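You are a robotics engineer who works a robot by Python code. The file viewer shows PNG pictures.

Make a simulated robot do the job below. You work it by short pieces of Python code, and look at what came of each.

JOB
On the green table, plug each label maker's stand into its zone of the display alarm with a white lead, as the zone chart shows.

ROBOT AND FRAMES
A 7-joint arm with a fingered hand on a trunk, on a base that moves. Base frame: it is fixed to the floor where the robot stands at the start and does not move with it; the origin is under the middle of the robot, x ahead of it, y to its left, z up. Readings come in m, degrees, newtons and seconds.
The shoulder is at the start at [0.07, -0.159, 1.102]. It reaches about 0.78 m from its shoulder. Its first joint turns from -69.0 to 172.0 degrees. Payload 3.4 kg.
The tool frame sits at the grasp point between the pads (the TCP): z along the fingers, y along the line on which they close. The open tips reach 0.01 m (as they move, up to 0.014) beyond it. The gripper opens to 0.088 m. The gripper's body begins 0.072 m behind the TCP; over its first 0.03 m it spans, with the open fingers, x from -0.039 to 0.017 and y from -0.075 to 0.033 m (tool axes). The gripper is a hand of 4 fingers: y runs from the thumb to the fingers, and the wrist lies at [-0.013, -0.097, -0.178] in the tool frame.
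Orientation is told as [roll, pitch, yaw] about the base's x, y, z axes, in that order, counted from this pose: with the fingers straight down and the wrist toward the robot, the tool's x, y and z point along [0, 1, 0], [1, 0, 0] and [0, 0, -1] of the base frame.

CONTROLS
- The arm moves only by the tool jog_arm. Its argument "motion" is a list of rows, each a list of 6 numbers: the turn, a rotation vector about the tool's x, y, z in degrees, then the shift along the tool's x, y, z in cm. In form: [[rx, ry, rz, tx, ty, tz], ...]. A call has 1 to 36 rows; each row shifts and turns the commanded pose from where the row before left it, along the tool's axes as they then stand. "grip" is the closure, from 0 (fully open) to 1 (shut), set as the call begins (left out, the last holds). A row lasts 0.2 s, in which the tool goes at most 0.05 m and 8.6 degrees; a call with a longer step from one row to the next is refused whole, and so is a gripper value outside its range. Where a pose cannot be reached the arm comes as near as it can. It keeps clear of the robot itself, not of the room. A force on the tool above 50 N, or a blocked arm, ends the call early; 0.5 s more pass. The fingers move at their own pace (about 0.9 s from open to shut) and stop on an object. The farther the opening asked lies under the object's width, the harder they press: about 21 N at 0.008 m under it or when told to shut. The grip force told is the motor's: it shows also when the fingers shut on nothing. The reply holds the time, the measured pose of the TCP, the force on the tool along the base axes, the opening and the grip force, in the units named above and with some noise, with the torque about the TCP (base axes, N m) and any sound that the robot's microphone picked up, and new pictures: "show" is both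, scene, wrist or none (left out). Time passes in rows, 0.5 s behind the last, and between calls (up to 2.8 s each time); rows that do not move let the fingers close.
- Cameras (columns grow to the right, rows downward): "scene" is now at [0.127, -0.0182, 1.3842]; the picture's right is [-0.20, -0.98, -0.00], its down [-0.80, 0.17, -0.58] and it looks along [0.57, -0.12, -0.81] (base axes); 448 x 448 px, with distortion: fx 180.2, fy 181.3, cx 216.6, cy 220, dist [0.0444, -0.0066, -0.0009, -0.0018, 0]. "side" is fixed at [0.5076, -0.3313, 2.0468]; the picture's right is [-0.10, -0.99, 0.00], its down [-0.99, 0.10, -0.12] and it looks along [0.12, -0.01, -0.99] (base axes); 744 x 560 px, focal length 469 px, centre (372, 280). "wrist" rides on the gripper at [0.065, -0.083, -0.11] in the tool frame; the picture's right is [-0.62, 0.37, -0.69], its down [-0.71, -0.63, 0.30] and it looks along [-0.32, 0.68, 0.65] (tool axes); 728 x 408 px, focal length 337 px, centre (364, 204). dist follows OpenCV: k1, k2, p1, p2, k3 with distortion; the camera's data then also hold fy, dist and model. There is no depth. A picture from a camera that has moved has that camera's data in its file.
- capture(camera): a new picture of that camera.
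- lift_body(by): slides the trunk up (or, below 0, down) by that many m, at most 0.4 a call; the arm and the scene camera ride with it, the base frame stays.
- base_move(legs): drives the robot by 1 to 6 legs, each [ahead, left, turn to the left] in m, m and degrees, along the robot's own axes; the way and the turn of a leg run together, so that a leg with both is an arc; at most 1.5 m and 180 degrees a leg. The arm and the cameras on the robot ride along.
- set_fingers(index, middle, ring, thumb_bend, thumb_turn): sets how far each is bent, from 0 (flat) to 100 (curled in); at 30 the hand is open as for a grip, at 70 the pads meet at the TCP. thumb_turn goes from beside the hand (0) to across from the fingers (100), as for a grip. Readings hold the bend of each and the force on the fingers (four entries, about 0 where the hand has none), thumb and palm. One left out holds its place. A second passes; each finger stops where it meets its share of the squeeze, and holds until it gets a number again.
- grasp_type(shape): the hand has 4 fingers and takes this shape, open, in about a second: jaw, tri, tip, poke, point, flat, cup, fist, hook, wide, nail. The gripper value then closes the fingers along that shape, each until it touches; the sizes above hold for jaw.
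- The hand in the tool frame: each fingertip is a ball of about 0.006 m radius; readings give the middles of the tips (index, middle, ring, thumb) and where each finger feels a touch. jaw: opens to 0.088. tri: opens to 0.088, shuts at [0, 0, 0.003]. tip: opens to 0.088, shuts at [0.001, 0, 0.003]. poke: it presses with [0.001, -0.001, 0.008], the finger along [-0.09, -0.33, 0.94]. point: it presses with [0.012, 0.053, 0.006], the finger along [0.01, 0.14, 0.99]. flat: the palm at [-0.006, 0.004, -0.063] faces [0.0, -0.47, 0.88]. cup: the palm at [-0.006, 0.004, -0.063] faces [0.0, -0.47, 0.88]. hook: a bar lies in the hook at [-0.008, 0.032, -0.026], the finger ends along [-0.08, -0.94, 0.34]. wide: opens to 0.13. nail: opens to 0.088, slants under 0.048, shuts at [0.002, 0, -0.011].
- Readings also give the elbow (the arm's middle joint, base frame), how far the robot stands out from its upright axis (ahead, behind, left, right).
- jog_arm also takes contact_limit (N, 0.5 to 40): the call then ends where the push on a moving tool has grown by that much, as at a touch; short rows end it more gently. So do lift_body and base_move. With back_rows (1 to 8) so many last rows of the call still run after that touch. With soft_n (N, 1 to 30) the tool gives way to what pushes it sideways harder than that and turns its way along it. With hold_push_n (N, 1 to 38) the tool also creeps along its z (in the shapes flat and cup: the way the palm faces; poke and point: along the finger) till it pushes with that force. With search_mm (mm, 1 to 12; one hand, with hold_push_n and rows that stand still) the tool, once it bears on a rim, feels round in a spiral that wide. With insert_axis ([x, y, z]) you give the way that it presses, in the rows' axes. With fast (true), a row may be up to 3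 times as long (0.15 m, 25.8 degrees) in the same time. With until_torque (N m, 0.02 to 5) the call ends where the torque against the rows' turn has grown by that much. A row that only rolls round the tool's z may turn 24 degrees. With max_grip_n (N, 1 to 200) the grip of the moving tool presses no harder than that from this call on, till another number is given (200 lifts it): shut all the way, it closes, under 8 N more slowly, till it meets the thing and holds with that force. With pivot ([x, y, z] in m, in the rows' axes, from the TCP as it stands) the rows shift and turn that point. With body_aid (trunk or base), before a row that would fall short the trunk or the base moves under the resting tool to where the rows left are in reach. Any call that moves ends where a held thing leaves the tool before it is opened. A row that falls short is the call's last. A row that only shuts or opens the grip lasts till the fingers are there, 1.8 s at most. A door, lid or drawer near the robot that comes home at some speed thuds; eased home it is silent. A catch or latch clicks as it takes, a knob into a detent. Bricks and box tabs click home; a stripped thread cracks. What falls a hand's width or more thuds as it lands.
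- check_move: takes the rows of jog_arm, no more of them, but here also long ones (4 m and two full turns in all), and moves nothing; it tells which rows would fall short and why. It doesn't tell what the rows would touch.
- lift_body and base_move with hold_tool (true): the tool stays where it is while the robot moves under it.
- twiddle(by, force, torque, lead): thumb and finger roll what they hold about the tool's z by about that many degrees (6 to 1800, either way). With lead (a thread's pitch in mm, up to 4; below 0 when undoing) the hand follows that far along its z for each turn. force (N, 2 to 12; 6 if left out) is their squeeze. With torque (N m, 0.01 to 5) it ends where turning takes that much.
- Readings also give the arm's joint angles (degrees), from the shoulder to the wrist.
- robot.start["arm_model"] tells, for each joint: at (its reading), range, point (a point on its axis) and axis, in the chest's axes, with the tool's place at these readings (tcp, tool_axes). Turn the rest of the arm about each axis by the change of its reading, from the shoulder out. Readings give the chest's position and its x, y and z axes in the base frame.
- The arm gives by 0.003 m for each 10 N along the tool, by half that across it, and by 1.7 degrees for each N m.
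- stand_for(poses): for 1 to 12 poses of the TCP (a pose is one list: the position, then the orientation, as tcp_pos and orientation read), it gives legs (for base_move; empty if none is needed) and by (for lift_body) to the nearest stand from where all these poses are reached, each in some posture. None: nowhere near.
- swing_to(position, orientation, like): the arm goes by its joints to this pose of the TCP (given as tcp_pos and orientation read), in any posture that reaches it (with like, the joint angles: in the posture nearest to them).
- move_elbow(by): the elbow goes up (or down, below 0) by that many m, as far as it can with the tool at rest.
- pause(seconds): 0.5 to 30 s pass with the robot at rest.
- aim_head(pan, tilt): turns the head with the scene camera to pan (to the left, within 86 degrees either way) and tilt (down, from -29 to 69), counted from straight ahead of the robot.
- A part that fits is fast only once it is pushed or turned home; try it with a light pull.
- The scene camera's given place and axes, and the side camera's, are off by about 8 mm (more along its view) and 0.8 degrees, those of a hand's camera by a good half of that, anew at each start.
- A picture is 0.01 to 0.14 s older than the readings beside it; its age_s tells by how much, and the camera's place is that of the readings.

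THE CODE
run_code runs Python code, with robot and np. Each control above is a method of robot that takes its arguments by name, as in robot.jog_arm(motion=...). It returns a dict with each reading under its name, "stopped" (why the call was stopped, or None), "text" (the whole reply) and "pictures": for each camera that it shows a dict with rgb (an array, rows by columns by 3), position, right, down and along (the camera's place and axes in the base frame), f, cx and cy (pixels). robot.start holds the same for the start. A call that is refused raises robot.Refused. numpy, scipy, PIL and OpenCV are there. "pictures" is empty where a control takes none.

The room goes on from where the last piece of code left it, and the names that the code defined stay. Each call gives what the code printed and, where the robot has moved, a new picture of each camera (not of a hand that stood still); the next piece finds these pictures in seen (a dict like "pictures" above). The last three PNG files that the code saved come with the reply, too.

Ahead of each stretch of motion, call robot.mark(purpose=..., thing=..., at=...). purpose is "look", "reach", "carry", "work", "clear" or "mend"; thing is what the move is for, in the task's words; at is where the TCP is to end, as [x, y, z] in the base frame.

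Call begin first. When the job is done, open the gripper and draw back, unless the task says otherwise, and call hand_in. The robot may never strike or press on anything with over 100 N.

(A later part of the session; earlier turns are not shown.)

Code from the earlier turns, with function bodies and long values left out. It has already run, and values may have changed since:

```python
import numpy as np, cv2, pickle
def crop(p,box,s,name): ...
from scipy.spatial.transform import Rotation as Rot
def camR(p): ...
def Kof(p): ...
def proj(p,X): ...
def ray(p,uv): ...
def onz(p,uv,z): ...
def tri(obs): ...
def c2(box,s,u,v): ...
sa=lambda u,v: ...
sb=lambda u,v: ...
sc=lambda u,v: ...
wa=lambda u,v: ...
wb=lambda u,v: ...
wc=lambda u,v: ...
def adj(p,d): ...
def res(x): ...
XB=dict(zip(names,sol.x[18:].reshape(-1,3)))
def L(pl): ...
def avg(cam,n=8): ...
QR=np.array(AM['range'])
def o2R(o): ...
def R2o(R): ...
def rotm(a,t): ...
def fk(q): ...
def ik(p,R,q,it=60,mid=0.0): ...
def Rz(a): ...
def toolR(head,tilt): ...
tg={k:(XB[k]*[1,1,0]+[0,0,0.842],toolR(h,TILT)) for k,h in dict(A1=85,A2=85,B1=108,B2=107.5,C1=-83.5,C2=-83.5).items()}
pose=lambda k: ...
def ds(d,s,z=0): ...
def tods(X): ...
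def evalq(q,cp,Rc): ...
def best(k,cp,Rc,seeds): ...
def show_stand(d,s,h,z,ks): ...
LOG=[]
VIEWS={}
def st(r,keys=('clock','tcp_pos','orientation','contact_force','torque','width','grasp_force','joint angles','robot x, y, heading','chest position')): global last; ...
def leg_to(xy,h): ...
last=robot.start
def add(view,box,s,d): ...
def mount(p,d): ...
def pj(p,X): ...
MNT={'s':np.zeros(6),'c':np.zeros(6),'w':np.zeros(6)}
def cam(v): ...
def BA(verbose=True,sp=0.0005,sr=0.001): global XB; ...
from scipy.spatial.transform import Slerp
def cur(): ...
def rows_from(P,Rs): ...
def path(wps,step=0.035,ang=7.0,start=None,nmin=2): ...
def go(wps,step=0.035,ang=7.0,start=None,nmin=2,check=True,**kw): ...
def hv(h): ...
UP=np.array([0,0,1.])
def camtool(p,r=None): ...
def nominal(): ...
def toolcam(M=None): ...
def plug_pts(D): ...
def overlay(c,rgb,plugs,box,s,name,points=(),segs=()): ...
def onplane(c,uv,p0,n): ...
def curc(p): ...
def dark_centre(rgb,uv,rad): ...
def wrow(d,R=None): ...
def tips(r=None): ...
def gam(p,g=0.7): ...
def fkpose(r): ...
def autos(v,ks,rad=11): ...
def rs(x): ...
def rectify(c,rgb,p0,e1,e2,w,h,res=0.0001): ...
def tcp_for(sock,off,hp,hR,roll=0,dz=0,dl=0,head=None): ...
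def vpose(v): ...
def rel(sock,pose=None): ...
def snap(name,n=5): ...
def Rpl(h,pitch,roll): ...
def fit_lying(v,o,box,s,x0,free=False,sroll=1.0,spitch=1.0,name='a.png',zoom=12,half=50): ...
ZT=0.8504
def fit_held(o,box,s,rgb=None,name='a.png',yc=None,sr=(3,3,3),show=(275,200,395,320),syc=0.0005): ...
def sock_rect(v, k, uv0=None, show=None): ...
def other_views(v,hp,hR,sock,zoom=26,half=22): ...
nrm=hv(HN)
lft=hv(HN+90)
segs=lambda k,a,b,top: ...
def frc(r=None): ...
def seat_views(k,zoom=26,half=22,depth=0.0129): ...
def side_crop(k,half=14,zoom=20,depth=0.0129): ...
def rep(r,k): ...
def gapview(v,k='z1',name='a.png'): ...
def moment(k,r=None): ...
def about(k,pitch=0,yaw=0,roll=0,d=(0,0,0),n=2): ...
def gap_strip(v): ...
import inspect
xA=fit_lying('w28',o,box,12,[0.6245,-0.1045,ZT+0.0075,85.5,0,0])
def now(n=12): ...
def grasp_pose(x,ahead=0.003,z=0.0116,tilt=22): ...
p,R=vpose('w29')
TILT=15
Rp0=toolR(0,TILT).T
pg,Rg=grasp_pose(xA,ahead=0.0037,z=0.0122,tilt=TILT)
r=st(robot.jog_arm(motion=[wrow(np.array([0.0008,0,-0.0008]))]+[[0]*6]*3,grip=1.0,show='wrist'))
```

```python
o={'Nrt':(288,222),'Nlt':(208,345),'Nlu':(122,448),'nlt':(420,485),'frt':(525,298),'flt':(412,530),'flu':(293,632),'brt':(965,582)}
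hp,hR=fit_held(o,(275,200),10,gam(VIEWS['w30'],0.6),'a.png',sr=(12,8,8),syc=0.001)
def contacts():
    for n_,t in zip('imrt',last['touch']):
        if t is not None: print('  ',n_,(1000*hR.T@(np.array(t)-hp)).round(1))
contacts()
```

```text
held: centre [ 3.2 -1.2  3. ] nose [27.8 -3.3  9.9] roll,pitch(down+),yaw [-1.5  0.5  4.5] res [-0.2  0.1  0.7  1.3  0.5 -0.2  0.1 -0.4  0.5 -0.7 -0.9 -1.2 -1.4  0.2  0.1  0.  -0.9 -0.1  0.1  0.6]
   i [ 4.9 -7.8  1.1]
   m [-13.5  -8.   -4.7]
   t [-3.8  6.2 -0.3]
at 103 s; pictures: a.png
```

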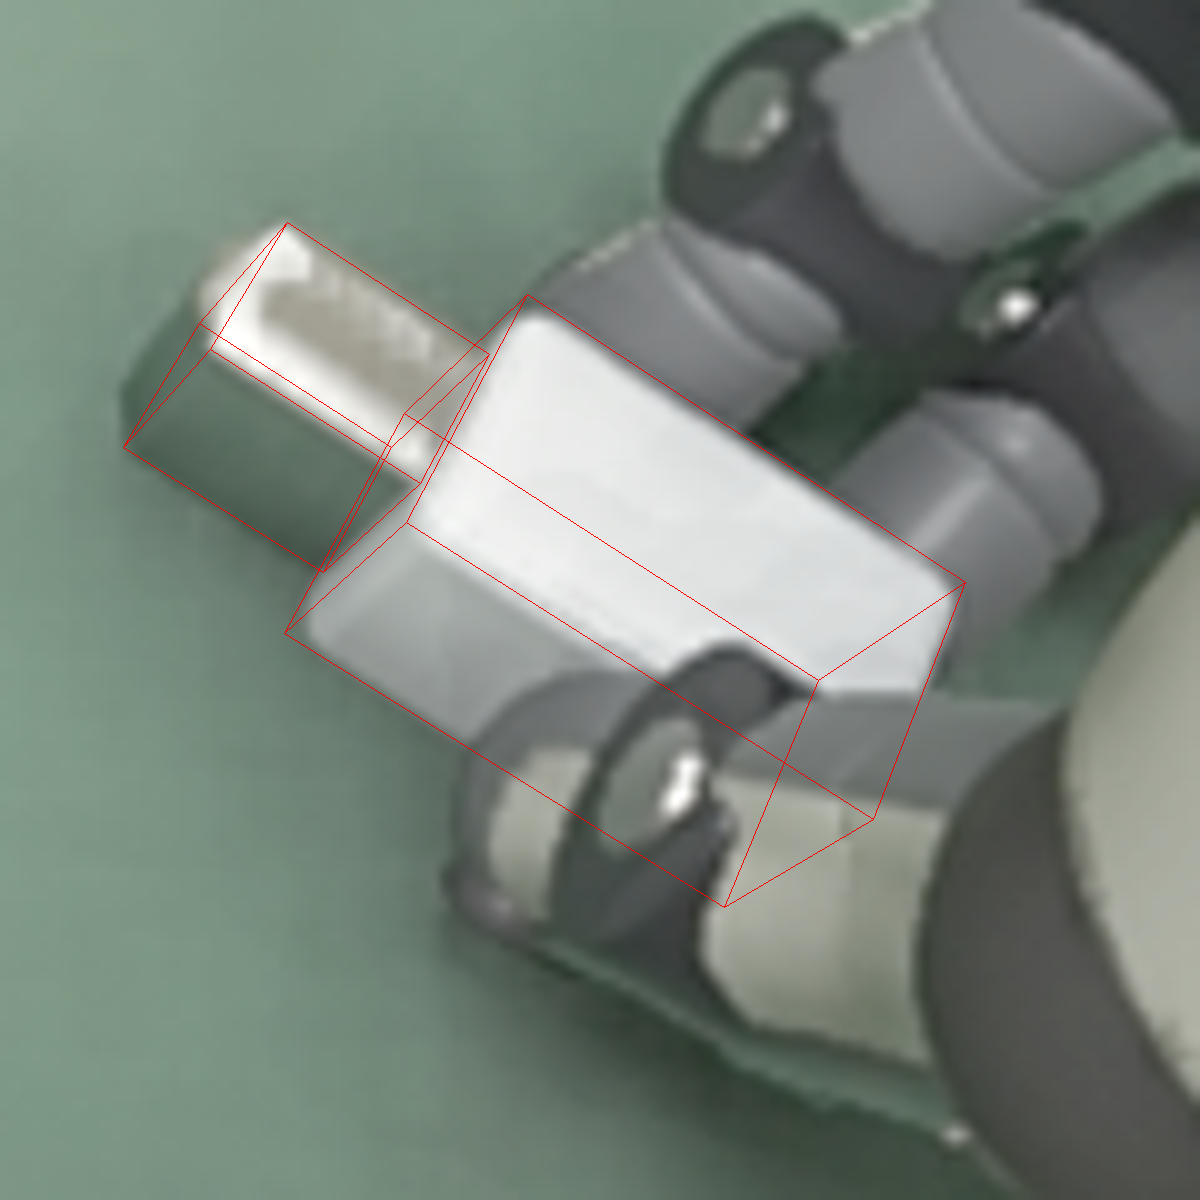

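```python
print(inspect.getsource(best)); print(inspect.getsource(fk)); print(QR); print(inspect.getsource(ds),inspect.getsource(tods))
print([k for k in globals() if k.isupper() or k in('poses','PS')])
print(last['joint angles'],last['chest position'],last.get('elbow'),[k for k in last.keys()])
for k in XB:
    if k[0] in 'sz': print(k,tods(XB[k]).round(3))
```

```text
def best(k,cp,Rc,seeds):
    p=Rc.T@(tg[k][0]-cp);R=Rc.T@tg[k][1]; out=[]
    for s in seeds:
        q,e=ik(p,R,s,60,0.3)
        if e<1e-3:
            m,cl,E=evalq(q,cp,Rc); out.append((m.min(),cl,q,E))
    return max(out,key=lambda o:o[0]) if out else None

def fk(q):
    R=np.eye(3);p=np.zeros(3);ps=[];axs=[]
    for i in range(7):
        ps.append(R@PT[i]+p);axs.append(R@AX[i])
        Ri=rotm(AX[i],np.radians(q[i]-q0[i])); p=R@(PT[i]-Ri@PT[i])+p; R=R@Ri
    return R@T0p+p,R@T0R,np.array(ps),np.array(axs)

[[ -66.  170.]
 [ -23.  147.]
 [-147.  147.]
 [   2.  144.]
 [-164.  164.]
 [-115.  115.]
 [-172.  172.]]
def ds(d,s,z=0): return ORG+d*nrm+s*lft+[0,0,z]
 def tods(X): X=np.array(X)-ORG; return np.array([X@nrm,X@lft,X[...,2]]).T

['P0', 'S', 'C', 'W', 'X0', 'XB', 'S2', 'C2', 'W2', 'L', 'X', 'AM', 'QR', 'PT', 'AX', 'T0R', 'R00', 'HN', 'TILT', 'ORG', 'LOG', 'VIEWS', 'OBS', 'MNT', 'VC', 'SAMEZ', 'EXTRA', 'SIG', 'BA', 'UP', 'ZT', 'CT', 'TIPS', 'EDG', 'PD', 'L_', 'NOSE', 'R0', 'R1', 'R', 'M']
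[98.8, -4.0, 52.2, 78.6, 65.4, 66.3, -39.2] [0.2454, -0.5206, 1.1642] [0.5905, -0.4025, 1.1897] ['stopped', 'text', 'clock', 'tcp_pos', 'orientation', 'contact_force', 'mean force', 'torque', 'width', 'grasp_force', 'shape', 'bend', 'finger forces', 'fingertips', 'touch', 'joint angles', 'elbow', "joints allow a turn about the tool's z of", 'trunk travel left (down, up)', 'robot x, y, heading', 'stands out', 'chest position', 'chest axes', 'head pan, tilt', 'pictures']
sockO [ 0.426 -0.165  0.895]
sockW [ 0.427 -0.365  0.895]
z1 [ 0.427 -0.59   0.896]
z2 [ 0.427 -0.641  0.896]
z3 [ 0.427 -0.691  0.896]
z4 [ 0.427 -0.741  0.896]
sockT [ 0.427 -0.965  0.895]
at 103 s; pictures: none, as the robot has not moved
```

```python
print(tg.keys())
hp0=np.array([0.004,0,0.004]); hR0=Rp0.copy()
def mk():
    for k in ['sockT','z3','z4','sockO','sockW']:
        tg[k]=tcp_for(XB[k],-0.0129,hp0,hR0,roll=90); tg[k+'s']=tcp_for(XB[k],0.06,hp0,hR0,roll=90,dz=0.012)
    for k,x in dict(B1=(0.547,-0.253,0,108),B2=(0.509,-0.265,0,107.5),C1=(0.474,-0.148,0,-83.5),C2=(0.434,-0.155,0,-83.5)).items(): tg[k]=grasp_pose(x,tilt=15)
mk()
print(tods([0.244,-0.52,0]))
for d,s,h,z in [(-0.215,-0.65,31,1.164),(-0.215,-0.80,30,1.164),(-0.215,-0.85,30,1.164),(-0.215,-0.80,30,1.12),(-0.215,-0.85,40,1.164),(-0.215,-0.9,30,1.164)]:
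    show_stand(d,s,h,z,['sockTs','sockT','B2','z3s','z3','B1'])
```

```text
dict_keys(['A1', 'A2', 'B1', 'B2', 'C1', 'C2', 'sockO', 'sockW', 'z1', 'z3', 'z4', 'sockT'])
[-0.2134 -0.6379  0.    ]
stand -0.215 -0.65 31 1.164 [ 0.2439 -0.5322  1.164 ]
   sockTs marg 26 cl 0.25 [ 144.  112.   36.   47.  130.   89. -107.] [ 0.03 -0.99  1.08]
   sockT none
   B2 marg 14 cl 0.09 [101.  13.  52. 130.  40.  79. -23.] [ 0.18 -0.64  1.2 ]
   z3s marg 35 cl 0.26 [129. 105.  30. 102. 129.  39. -74.] [ 0.04 -1.    1.11]
   z3 marg 4 cl 0.27 [ 69.  83.  81.  81. 160.  39. -94.] [ 0.11 -0.96  1.14]
   B1 marg 18 cl 0.12 [101.  19.  52. 126.  39.  74. -31.] [ 0.19 -0.67  1.2 ]
stand -0.215 -0.8 30 1.164 [ 0.2621 -0.681   1.164 ]
   sockTs marg 31 cl 0.24 [131. 116.  40.  87. 128.  62. -86.] [-0.01 -1.16  1.08]
   sockT none
   B2 marg 18 cl 0.17 [ 91.  -5.  65.  94.  49.  76. -43.] [ 0.14 -0.72  1.16]
   z3s marg 38 cl 0.27 [ 86.  75.  64. 106. 123.  13. -49.] [ 0.14 -1.08  1.15]
   z3 marg 37 cl 0.27 [ 60.  66.  98.  85. 127.  28. -60.] [ 0.15 -1.05  1.1 ]
   B1 marg 22 cl 0.18 [ 88.  -1.  67.  89.  47.  73. -50.] [ 0.15 -0.73  1.14]
stand -0.215 -0.85 30 1.164 [ 0.2681 -0.7307  1.164 ]
   sockTs marg 34 cl 0.25 [129. 113.  36.  94. 129.  53. -81.] [ 0.01 -1.21  1.09]
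   sockT none
   B2 marg 11 cl 0.17 [ 86. -12.  69.  78.  49.  75. -52.] [ 0.11 -0.74  1.13]
   z3s marg 40 cl 0.27 [ 93.  64.  56. 104. 111.   7. -30.] [ 0.17 -1.09  1.16]
   z3 marg 45 cl 0.27 [ 64.  59.  95.  82. 119.  25. -50.] [ 0.17 -1.07  1.09]
   B1 marg 13 cl 0.17 [ 86. -10.  69.  73.  50.  70. -57.] [ 0.12 -0.75  1.13]
stand -0.215 -0.8 30 1.12 [ 0.2621 -0.681   1.12  ]
   sockTs marg 30 cl 0.24 [125. 117.  50.  91. 127.  65. -79.] [-0.01 -1.16  1.05]
   sockT marg 14 cl 0.26 [156. 102.  14.  69. 139.  65. -89.] [ 0.07 -1.14  1.06]
   B2 marg 19 cl 0.17 [ 99.  -4.  67.  97.  56.  76. -43.] [ 0.14 -0.72  1.15]
   z3s marg 34 cl 0.27 [103.  77.  53. 110. 118.  17. -39.] [ 0.13 -1.09  1.12]
   z3 marg 39 cl 0.28 [ 71.  70.  91.  89. 125.  29. -53.] [ 0.15 -1.06  1.08]
   B1 marg 22 cl 0.18 [ 97.  -1.  67.  93.  54.  73. -50.] [ 0.15 -0.74  1.14]
stand -0.215 -0.85 40 1.164 [ 0.2681 -0.7307  1.164 ]
   sockTs marg 19 cl 0.22 [121. 128.  51.  95. 124.  59. -81.] [-0.   -1.18  1.07]
   sockT marg 30 cl 0.24 [140. 115.  34.  73. 130.  62. -87.] [ 0.07 -1.16  1.07]
   B2 marg 21 cl 0.19 [ 92.  -2.  63.  87.  53.  74. -43.] [ 0.13 -0.72  1.16]
   z3s marg 35 cl 0.27 [ 85.  82.  65. 109. 102.  10. -26.] [ 0.16 -1.09  1.15]
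   z3 marg 35 cl 0.27 [ 59.  74.  96.  88. 129.  21. -57.] [ 0.18 -1.07  1.11]
   B1 marg 26 cl 0.20 [ 89.   3.  67.  83.  50.  72. -51.] [ 0.15 -0.74  1.15]
stand -0.215 -0.9 30 1.164 [ 0.2742 -0.7803  1.164 ]
   sockTs marg 32 cl 0.26 [127. 106.  32. 100. 132.  42. -78.] [ 0.03 -1.25  1.11]
   sockT marg 2 cl 0.27 [ 69.  84.  80.  78. 162.  43. -97.] [ 0.11 -1.21  1.14]
   B2 marg 1 cl 0.14 [ 79. -22.  74.  58.  47.  73. -62.] [ 0.07 -0.77  1.11]
   z3s marg 44 cl 0.27 [103.  49.  41. 100. 106.  -3. -13.] [ 0.19 -1.07  1.19]
   z3 marg 51 cl 0.26 [ 67.  51.  93.  78. 113.  24. -42.] [ 0.18 -1.08  1.09]
   B1 marg 2 cl 0.14 [ 80. -21.  74.  51.  49.  67. -68.] [ 0.07 -0.77  1.11]
at 103 s; pictures: none, as the robot has not moved
```

```python
q,_=avg('side',4); cs=mount(q,MNT['s'])
for uv in [(657,301),(191,406),(589,68)]: print(tods(onz(cs,np.array([uv],float),ZT)[0]).round(3))
print(last['stands out'],last['trunk travel left (down, up)'])
def R2o_(R):
    R0_=np.array([[0,1,0],[1,0,0],[0,0,-1]],float).T
    return Rot.from_matrix(R@R0_.T).as_euler('xyz',degrees=True)
print(R2o_(cur()[1]),last['orientation'])
ps=[list(tg[k][0])+list(R2o_(tg[k][1])) for k in ['sockTs','sockT','z3','B2','B1']]
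print(robot.stand_for(poses=ps))
for d,s,h,z in [(-0.215,-0.83,37,1.164),(-0.2,-0.83,37,1.164),(-0.2,-0.85,37,1.14),(-0.215,-0.85,37,1.13),(-0.215,-0.87,40,1.164)]:
    show_stand(d,s,h,z,['sockTs','sockT','B2','z3s','z3','B1'])
```

```text
[-0.004 -1.205  0.85 ]
[-0.002 -0.004  0.85 ]
[ 0.639 -1.206  0.85 ]
[0.586, 0.228, 0.234, 0.256] [-0.787, 0.053]
[15.1  0.  -2.2] [15.1, 0.0, -2.2]
solution.py:74: UserWarning: Gimbal lock detected. Setting third angle to zero since it is not possible to uniquely determine all angles.
{'stopped': None, 'text': 'legs: [[0.075, -0.15, 0.0]]\nby: 0.0', 'legs': [[0.075, -0.15, 0.0]], 'by': 0.0, 'pictures': {}}
stand -0.215 -0.83 37 1.164 [ 0.2657 -0.7108  1.164 ]
   sockTs marg 22 cl 0.23 [124. 125.  49.  92. 125.  61. -82.] [-0.01 -1.17  1.07]
   sockT marg 25 cl 0.25 [145. 111.  27.  70. 133.  63. -90.] [ 0.07 -1.14  1.08]
   B2 marg 21 cl 0.18 [ 92.  -2.  63.  90.  52.  75. -42.] [ 0.14 -0.72  1.16]
   z3s marg 36 cl 0.27 [ 81.  81.  69. 108. 110.  11. -35.] [ 0.15 -1.09  1.14]
   z3 marg 35 cl 0.27 [ 59.  72.  97.  88. 129.  23. -59.] [ 0.17 -1.06  1.11]
   B1 marg 26 cl 0.20 [ 88.   3.  67.  86.  48.  73. -50.] [ 0.15 -0.73  1.15]
stand -0.2 -0.83 37 1.164 [ 0.2806 -0.709   1.164 ]
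   sockTs marg 20 cl 0.22 [121. 127.  51.  95. 124.  61. -82.] [-0.01 -1.17  1.07]
   sockT marg 31 cl 0.24 [139. 115.  33.  74. 130.  63. -88.] [ 0.07 -1.15  1.07]
   B2 marg 19 cl 0.18 [ 92.  -4.  64.  91.  52.  76. -40.] [ 0.15 -0.71  1.16]
   z3s marg 32 cl 0.27 [ 86.  82.  63. 112.  99.  10. -25.] [ 0.17 -1.09  1.15]
   z3 marg 36 cl 0.27 [ 61.  74.  93.  92. 128.  20. -56.] [ 0.18 -1.07  1.12]
   B1 marg 24 cl 0.19 [ 89.   1.  66.  87.  49.  74. -48.] [ 0.16 -0.73  1.15]
stand -0.2 -0.85 37 1.14 [ 0.283  -0.7289  1.14  ]
   sockTs marg 20 cl 0.22 [119. 127.  54. 101. 123.  59. -76.] [-0.   -1.2   1.05]
   sockT marg 34 cl 0.25 [134. 113.  38.  81. 130.  60. -82.] [ 0.07 -1.18  1.06]
   B2 marg 17 cl 0.18 [ 94.  -6.  66.  87.  55.  77. -44.] [ 0.14 -0.72  1.15]
   z3s marg 31 cl 0.27 [117.  75.  33. 113.  94.   6. -11.] [ 0.18 -1.09  1.16]
   z3 marg 43 cl 0.28 [ 71.  73.  86.  94. 121.  20. -46.] [ 0.19 -1.08  1.1 ]
   B1 marg 20 cl 0.19 [ 94.  -3.  65.  83.  55.  72. -50.] [ 0.15 -0.73  1.15]
stand -0.215 -0.85 37 1.13 [ 0.2681 -0.7307  1.13  ]
   sockTs marg 23 cl 0.23 [121. 124.  55.  98. 123.  61. -75.] [-0.01 -1.19  1.05]
   sockT marg 31 cl 0.25 [136. 110.  36.  77. 133.  61. -83.] [ 0.07 -1.17  1.06]
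   B2 marg 19 cl 0.18 [ 96.  -4.  66.  87.  57.  75. -46.] [ 0.13 -0.73  1.15]
   z3s marg 33 cl 0.27 [111.  77.  42. 111. 105.  11. -23.] [ 0.16 -1.1   1.14]
   z3 marg 41 cl 0.28 [ 72.  72.  88.  91. 123.  24. -48.] [ 0.18 -1.07  1.09]
   B1 marg 22 cl 0.20 [ 95.  -1.  66.  83.  57.  71. -52.] [ 0.14 -0.74  1.14]
stand -0.215 -0.87 40 1.164 [ 0.2705 -0.7505  1.164 ]
   sockTs marg 20 cl 0.22 [121. 127.  50.  97. 123.  56. -78.] [ 0.   -1.2   1.07]
   sockT marg 31 cl 0.24 [139. 114.  32.  76. 130.  59. -85.] [ 0.07 -1.18  1.07]
   B2 marg 19 cl 0.19 [ 90.  -4.  65.  81.  53.  74. -46.] [ 0.12 -0.73  1.15]
   z3s marg 36 cl 0.27 [ 87.  78.  63. 108.  91.   9. -13.] [ 0.18 -1.1   1.15]
   z3 marg 40 cl 0.27 [ 61.  71.  95.  87. 124.  20. -51.] [ 0.18 -1.07  1.11]
   B1 marg 22 cl 0.20 [ 88.  -1.  66.  76.  52.  70. -53.] [ 0.13 -0.74  1.15]
at 103 s; pictures: scene, wrist, side
```

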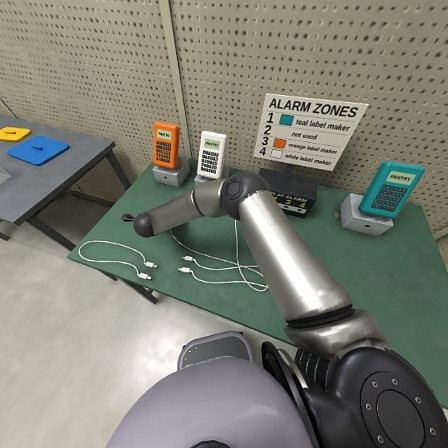

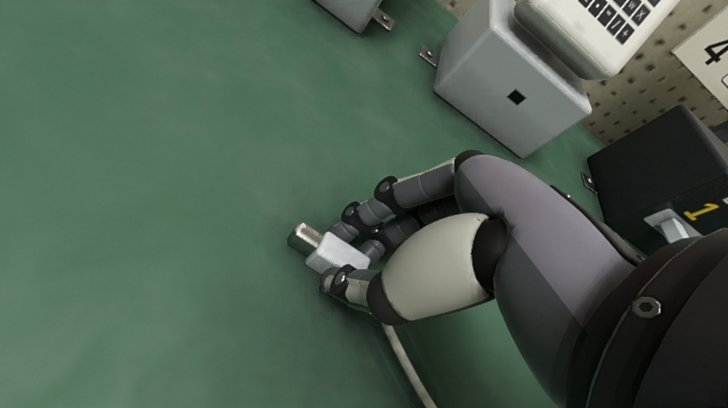

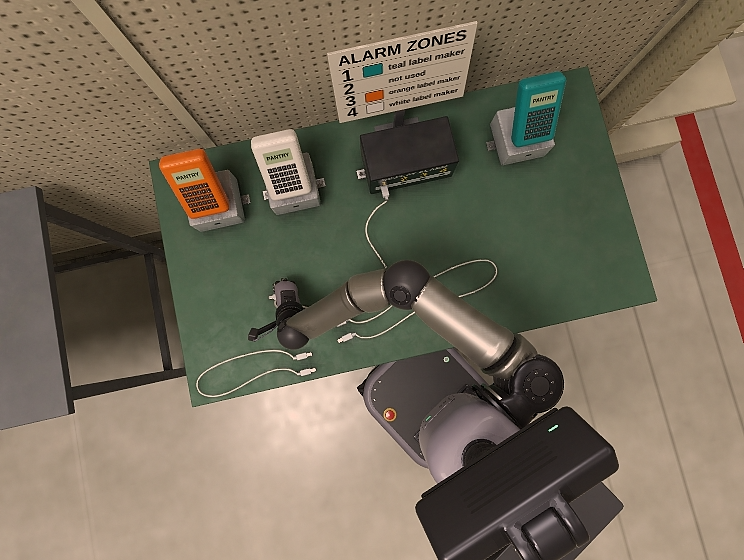

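```python
bt=ds(-0.21,-0.84); hb=42.0
x_,y_,h_=last['robot x, y, heading']
# pose wanted after the base has moved, brought back to the present stand
pS,RS=tcp_for(XB['sockT'],0.06,hp,hR,roll=90,dz=0.012)
pA=pS-0.075*nrm+0.05*lft+0.045*UP
Q=Rz(h_-hb); pB=Q@(pA-np.r_[bt[:2],0])+[x_,y_,0]; RB=Q@RS
p0,R0_=vpose('w30')
sl=Slerp([0,1],Rot.from_matrix([R0_,RB]))
wp=[(p0+[0,0,0.03],R0_),(p0+[0.025,-0.07,0.095],sl(0.17).as_matrix()),(np.array([0.71,-0.36,0.985]),sl(0.6).as_matrix()),(pB,RB)]
print(pB,tods(pB))
rows=path(wp,0.03,6.0,(p0,R0_)); print(len(rows),robot.check_move(motion=rows)['text'])
```

```text
[ 0.7196 -0.5735  0.9514] [ 0.2522 -0.7487  0.9514]
24 every row is in reach
fingertips at the last pose, as now bent (base frame): [[0.729, -0.571, 0.942], [0.711, -0.568, 0.942], [0.689, -0.618, 0.959], [0.72, -0.571, 0.962]]
at 103 s; pictures: scene, wrist, side
```

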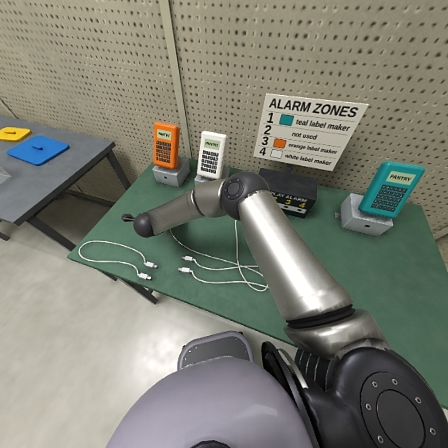

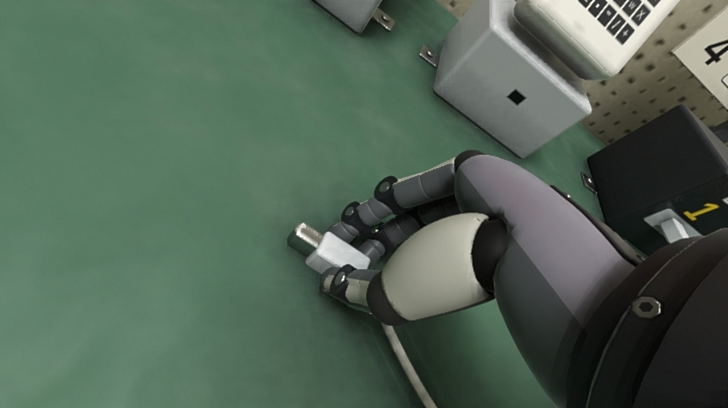

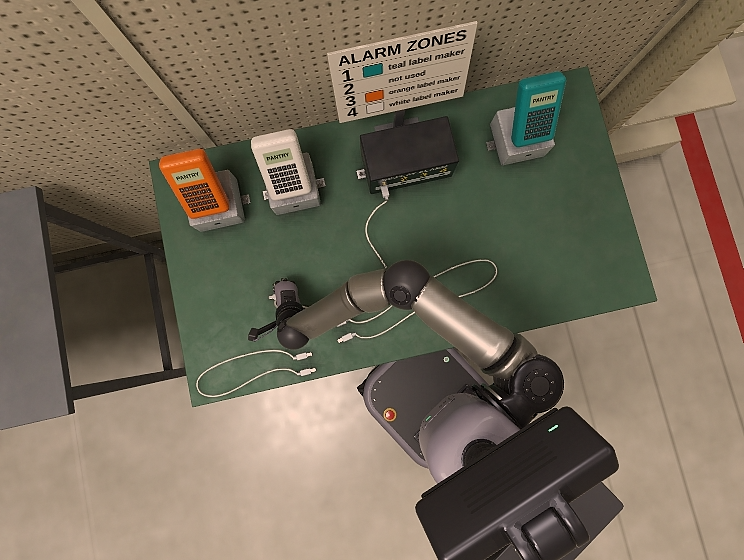

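```python
robot.mark(purpose='carry',thing="white lead's plug to the teal label maker's stand",at=tcp_for(XB['sockT'],0.0,hp,hR,roll=90)[0].round(4).tolist())
r=st(robot.jog_arm(motion=rows,show='wrist')); tips()
snap('w31'); crop(gam(VIEWS['w31'],0.6),(275,200,395,320),10,'a.png')
```

```text
stopped: None | clock=109.8 tcp_pos=[0.7201, -0.5737, 0.9532] orientation=[-91.9, 85.5, 165.9] contact_force=[0.4, 0.2, 0.0] torque=[-0.01, 0.0, 0.0] width=0.0067 grasp_force=14.6 joint angles=[114.9, 133.2, 57.3, 120.8, 115.6, 57.3, -60.6] robot x, y, heading=[0.244, -0.52, 37.9] chest position=[0.2452, -0.5212, 1.1641]
   extra {'touch': [[0.0063, 0.0055, 0.0038], [-0.008, 0.0076, 0.003], None, [-0.0011, -0.0072, 0.0025]], "joints allow a turn about the tool's z of": [150.0, -60.0]}
   tips [[0.0064, 0.0096, 0.0037], [-0.008, 0.0115, 0.0023], [-0.0213, -0.0046, -0.0549], [-0.0009, -0.0116, 0.003]] ff [7.8, 6.2, 0.0, 0.1, 13.9, 0.0] bend [66.0, 66.0, 100.0, 67.0, 100.0]
at 110 s; pictures: scene, wrist, side, a.png
```

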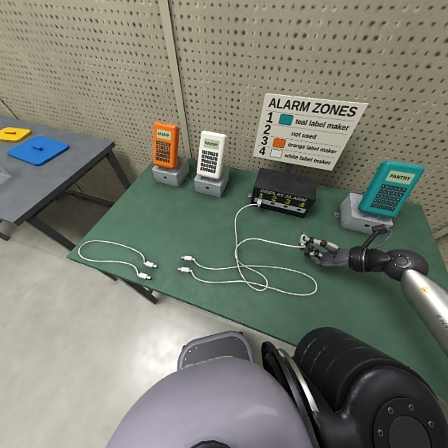

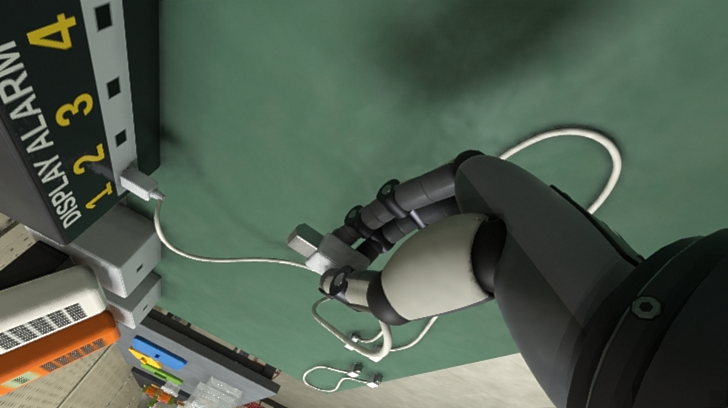

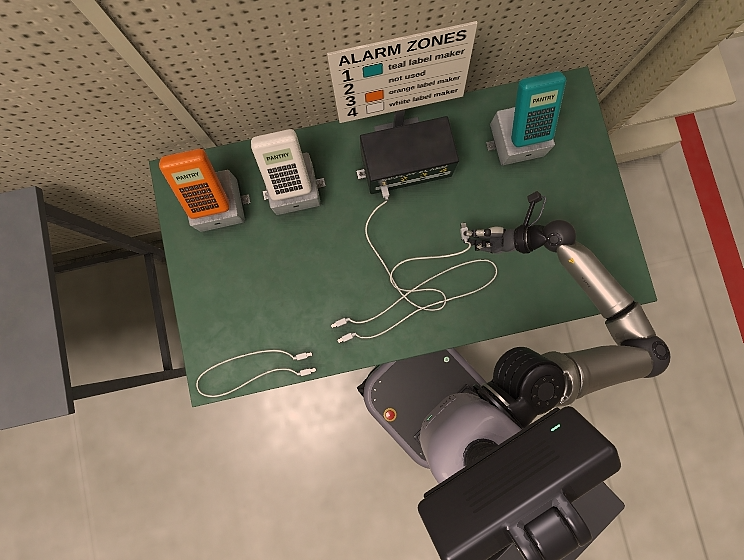

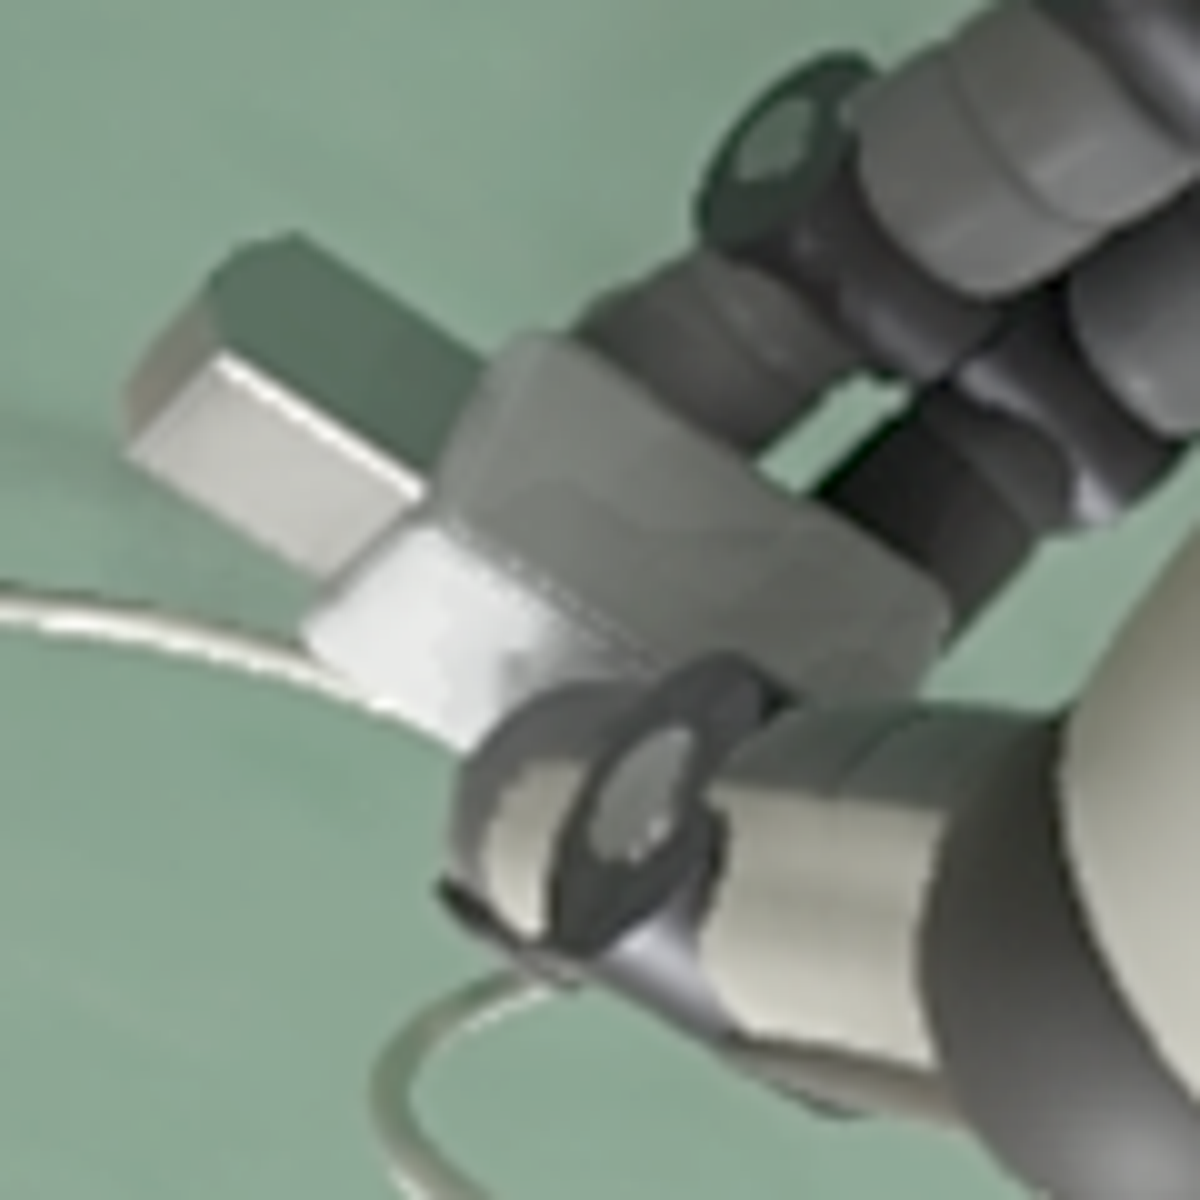

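```python
lg=leg_to(bt,hb); print(lg)
r=st(robot.base_move(legs=[lg])); tips()
snap('w32')
o={'Nrt':(298,228),'Nlt':(218,362),'Nlu':(122,458),'nlt':(425,497),'frt':(525,312),'flt':(425,535),'flu':(290,640),'brt':(962,590)}
crop(gam(VIEWS['w32'],0.6),(275,200,395,320),10,'a.png')
c=cam('w32'); u=pj(c,XB['sockT'])[0].astype(int); print(u)
overlay(c,gam(VIEWS['w32'],0.8),[],(u[0]-40,u[1]-40,u[0]+40,u[1]+40),10,'b.png',points=[XB['sockT']])
```

```text
[-0.10717686470805599, -0.1713677174249762, 4.100000000000001]
stopped: None | clock=111.8 tcp_pos=[0.7471, -0.7396, 0.9536] orientation=[-92.5, 85.4, 169.2] contact_force=[0.1, -0.3, -0.3] torque=[0.0, -0.01, -0.01] width=0.0067 grasp_force=14.6 joint angles=[115.0, 133.2, 57.3, 120.7, 115.7, 57.4, -60.7] robot x, y, heading=[0.2663, -0.7187, 41.6] chest position=[0.2728, -0.7221, 1.1638]
   extra {'touch': [[0.0073, 0.0069, 0.0043], [-0.0082, 0.0068, 0.0028], None, [-0.0002, -0.0072, 0.0033]]}
   tips [[0.0068, 0.0104, 0.0035], [-0.008, 0.0115, 0.0023], [-0.0213, -0.0046, -0.0549], [-0.0009, -0.0116, 0.003]] ff [8.0, 6.3, 0.0, 0.1, 14.0, 0.0] bend [66.0, 66.0, 100.0, 67.0, 100.0]
[ 108 -126]
at 112 s; pictures: scene, wrist, side, a.png, b.png
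```

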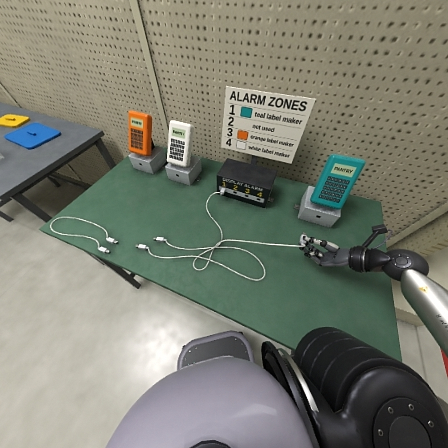

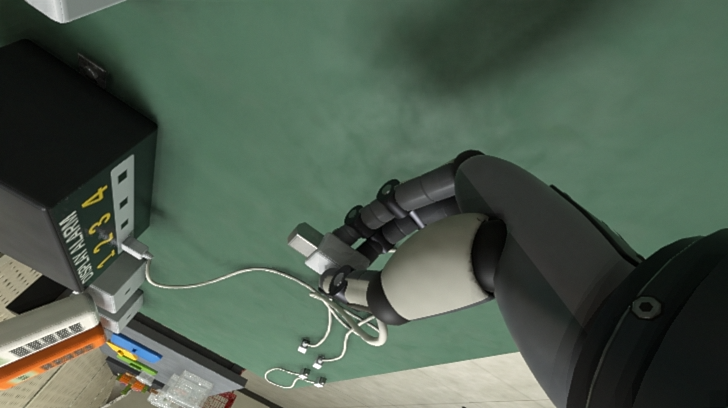

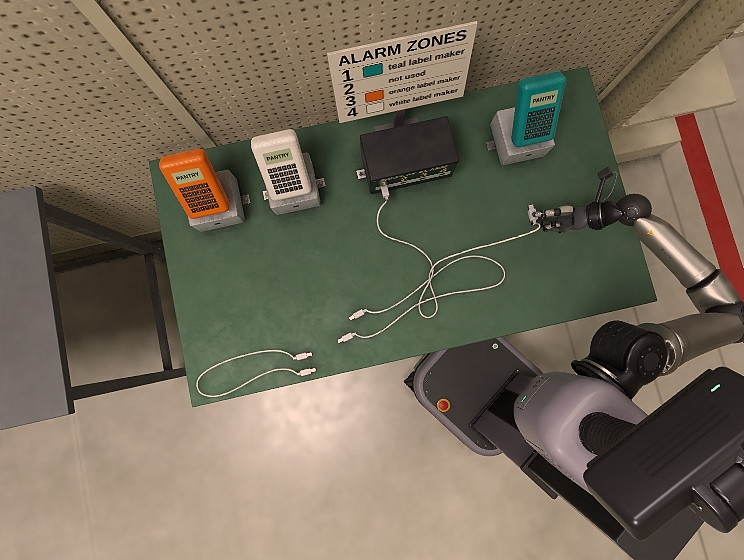

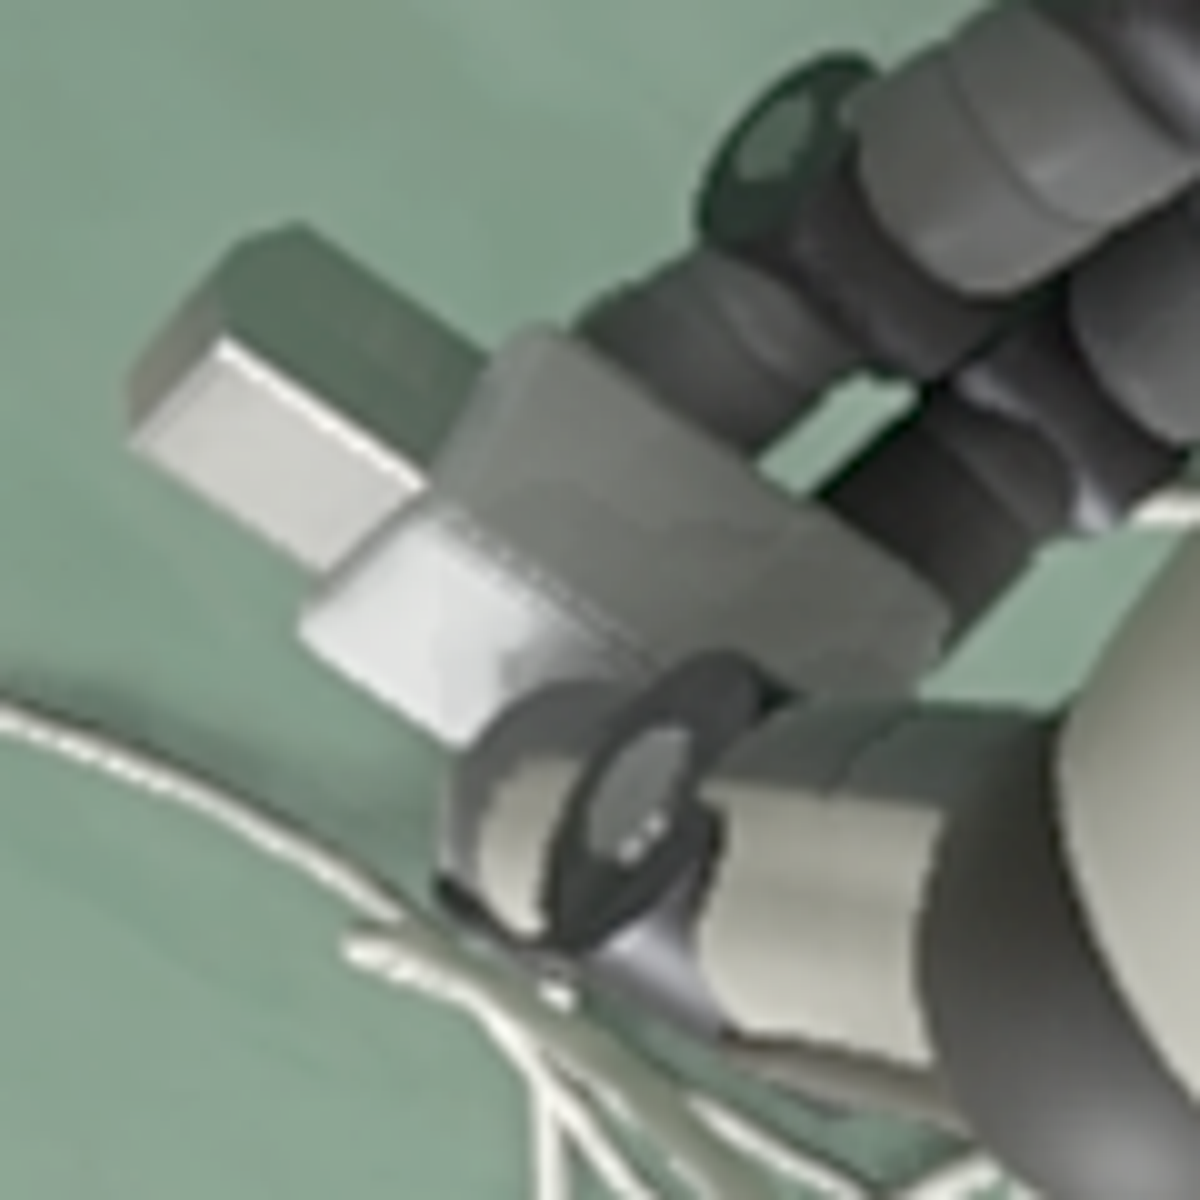

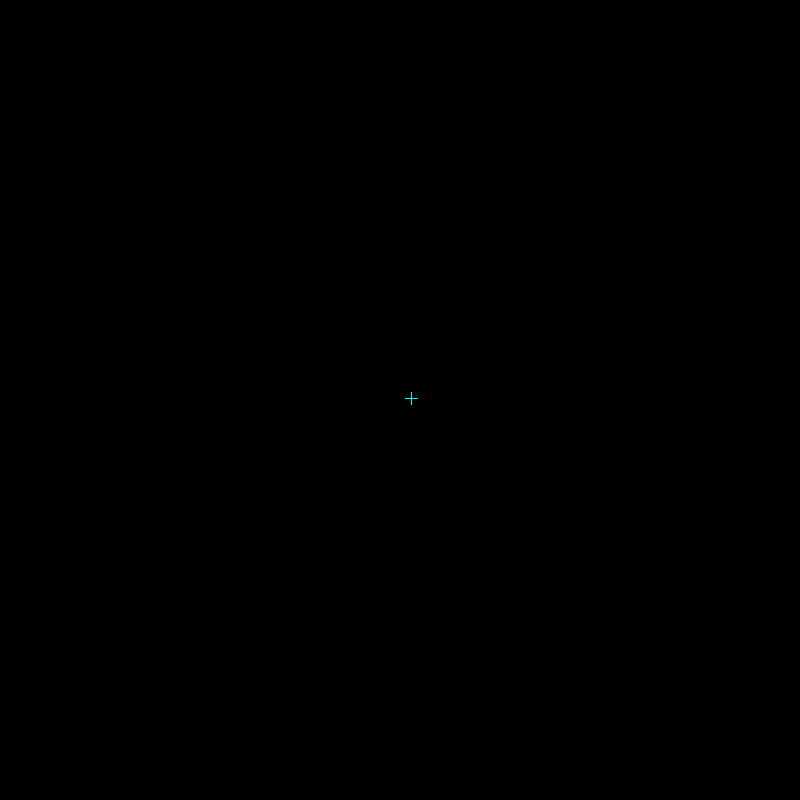

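```python
o={'Nrt':(302,218),'Nlt':(222,347),'Nlu':(128,443),'nlt':(427,487),'frt':(527,308),'flt':(420,528),'flu':(288,632),'brt':(962,598)}
hp,hR=fit_held(o,(275,200),10,gam(VIEWS['w32'],0.6),'a.png',sr=(8,8,8),syc=0.0007); contacts()
overlay(cam('w32'),gam(VIEWS['w32'],0.8),[],(80,150,180,270),8,'b.png',points=[XB[k] for k in ['z1','z2','z3','z4']])
p,R=vpose('w32'); q,_=avg('side',10); c=mount(q,MNT['s']); u=pj(c,p)[0].astype(int)
overlay(c,gam(q,0.8),[(p+R@hp,R@hR)],(u[0]-35,u[1]-65,u[0]+45,u[1]+25),12,'c.png',points=[XB['sockT']])
```

```text
held: centre [ 2.6 -0.9  4.1] nose [27.5 -2.6 10.2] roll,pitch(down+),yaw [-0.9 -1.3  3.9] res [-0.4  1.4  0.4  0.1  0.2 -0.2  0.1 -0.2  1.6 -1.3 -0.9 -0.6 -0.8 -0.1 -0.3 -0.2 -0.7 -0.1 -0.2  0.5]
   i [ 4.1 -8.1  0.8]
   m [-11.2  -6.9  -1.4]
   t [-2.4  6.5  0.2]
at 112 s; pictures: a.png, b.png, c.png
```

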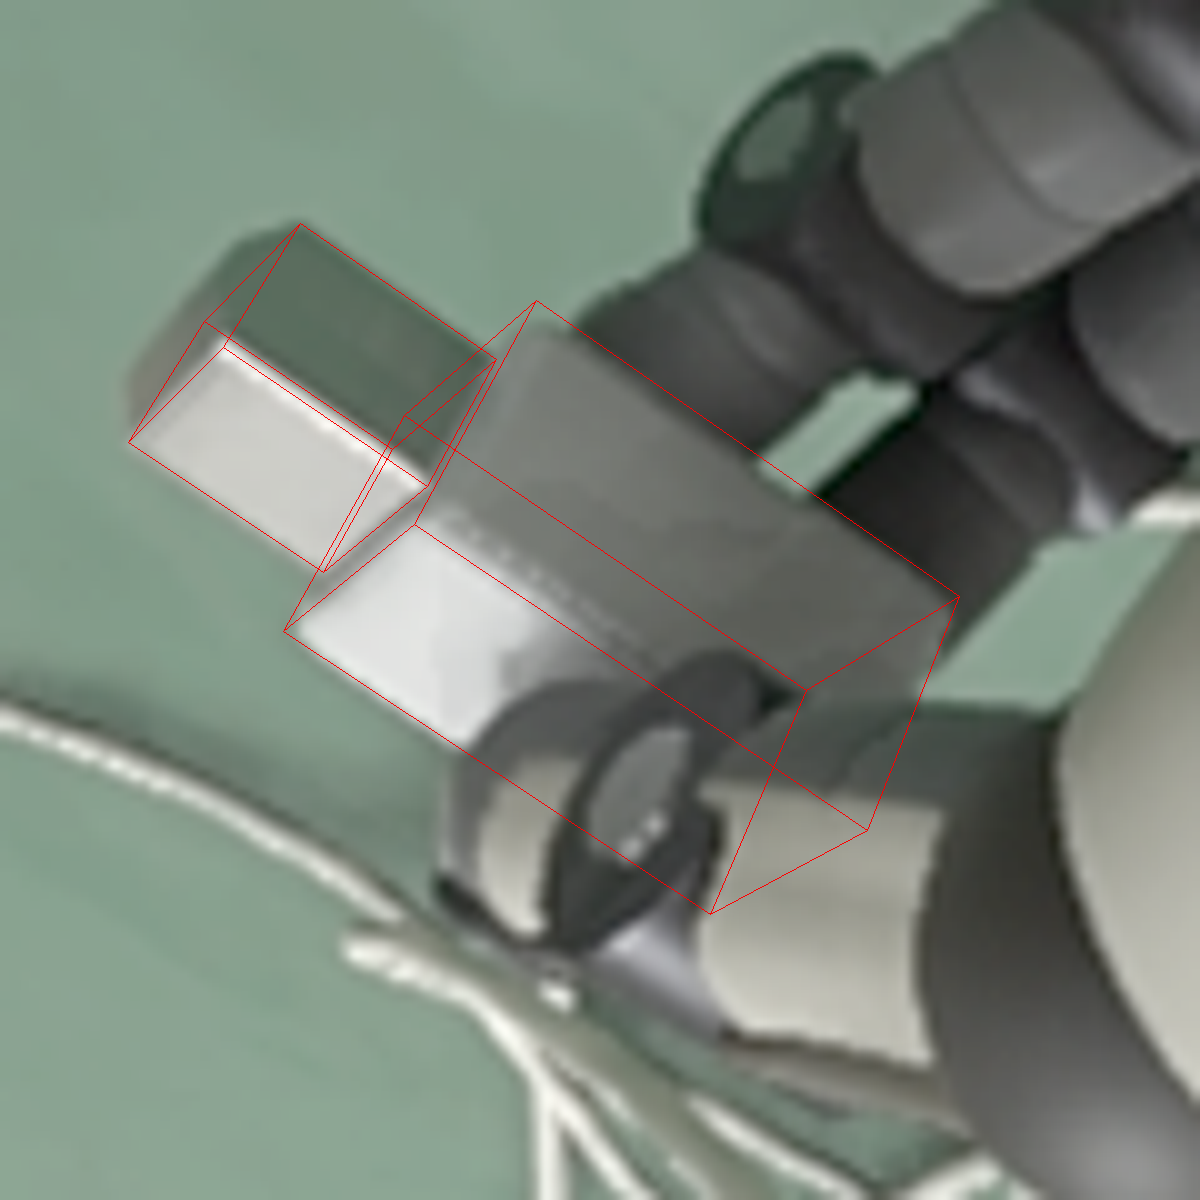

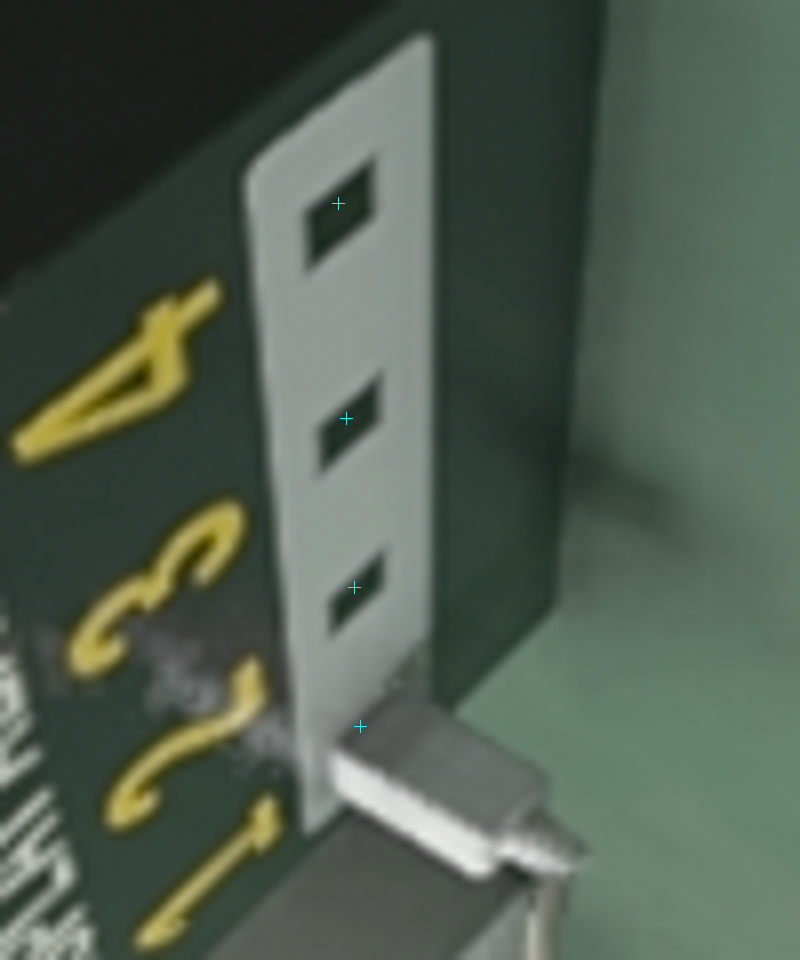

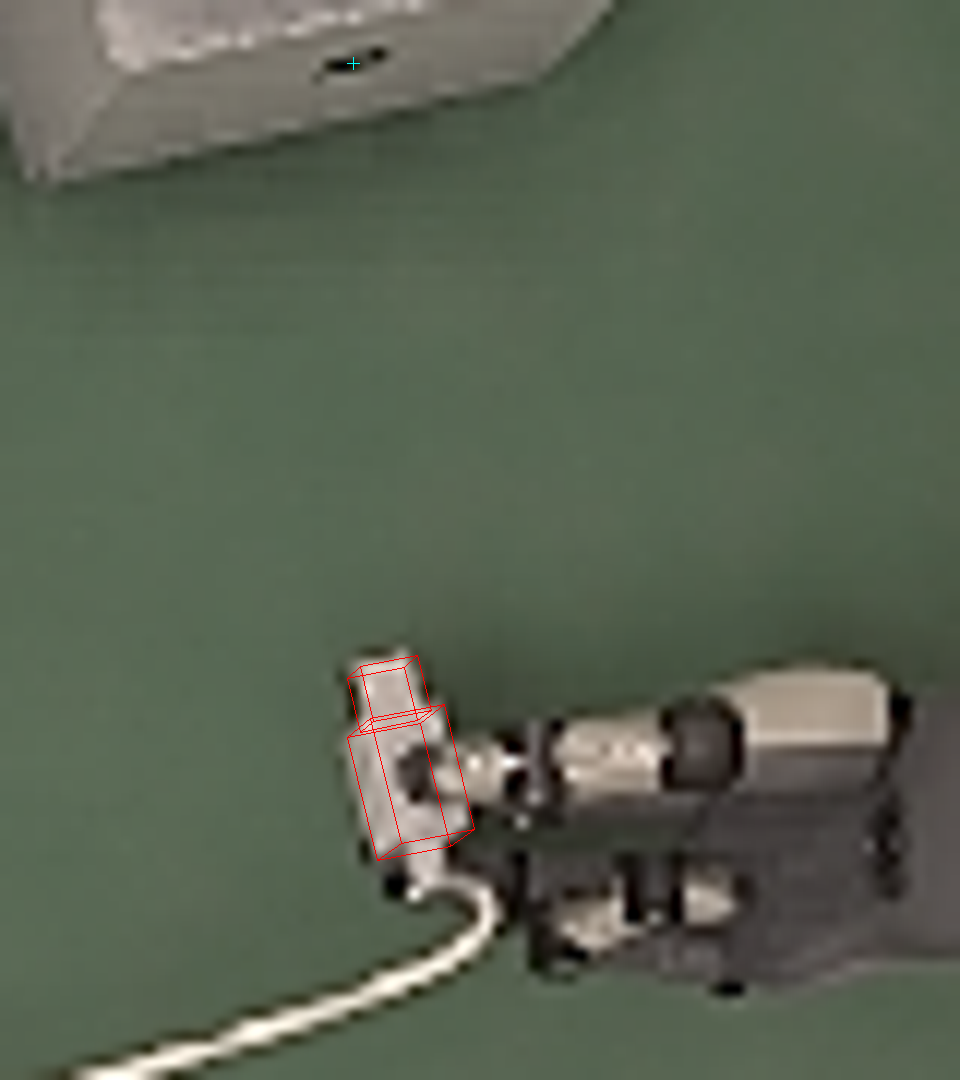

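```python
def proj_at(pose,X):
    p,R=pose; return pj(toolcam(),R.T@(X-p))[0]
for off in (0.06,0.045,0.03,0.012): print(off,proj_at(tcp_for(XB['sockT'],off,hp,hR,roll=90,dz=0.006),XB['sockT']))
tgt=tcp_for(XB['sockT'],0.045,hp,hR,roll=90,dz=0.007)
r=go([tgt],step=0.025,start=vpose('w32'),grip=1.0,show='wrist'); tips()
snap('w33'); crop(gam(VIEWS['w33'],0.6),(275,200,395,320),10,'a.png')
c=cam('w33'); u=pj(c,XB['sockT'])[0].astype(int); print(u)
overlay(c,gam(VIEWS['w33'],0.8),[],(u[0]-40,u[1]-40,u[0]+40,u[1]+40),10,'b.png',points=[XB['sockT']])
```

```text
0.06 [186.1257 143.922 ]
0.045 [216.0339 164.5756]
0.03 [244.7146 184.3815]
0.012 [277.6148 207.1013]
stopped: None | clock=113.7 tcp_pos=[0.8456, -0.7784, 0.9006] orientation=[-85.2, 86.1, 178.0] contact_force=[-0.5, 0.5, 0.0] torque=[0.05, 0.0, -0.02] width=0.0067 grasp_force=14.7 joint angles=[131.9, 118.6, 40.0, 87.7, 125.4, 63.0, -79.4] robot x, y, heading=[0.2663, -0.7189, 41.6] chest position=[0.2726, -0.7212, 1.1644]
   extra {'touch': [[0.007, 0.0072, 0.0045], [-0.0085, 0.0075, 0.0035], None, [-0.0007, -0.0066, 0.004]], "joints allow a turn about the tool's z of": [40.0, -80.0]}
   rows 7 err mm [-0.5  1.1 -1.1] deg [-0.23 -0.05 -0.04]
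   tips [[0.0068, 0.0104, 0.0035], [-0.008, 0.0115, 0.0023], [-0.0213, -0.0046, -0.0549], [-0.0009, -0.0116, 0.003]] ff [7.8, 6.7, 0.1, 0.0, 14.3, 0.2] bend [66.0, 66.0, 100.0, 67.0, 100.0]
[216 165]
at 114 s; pictures: scene, wrist, side, a.png, b.png
```

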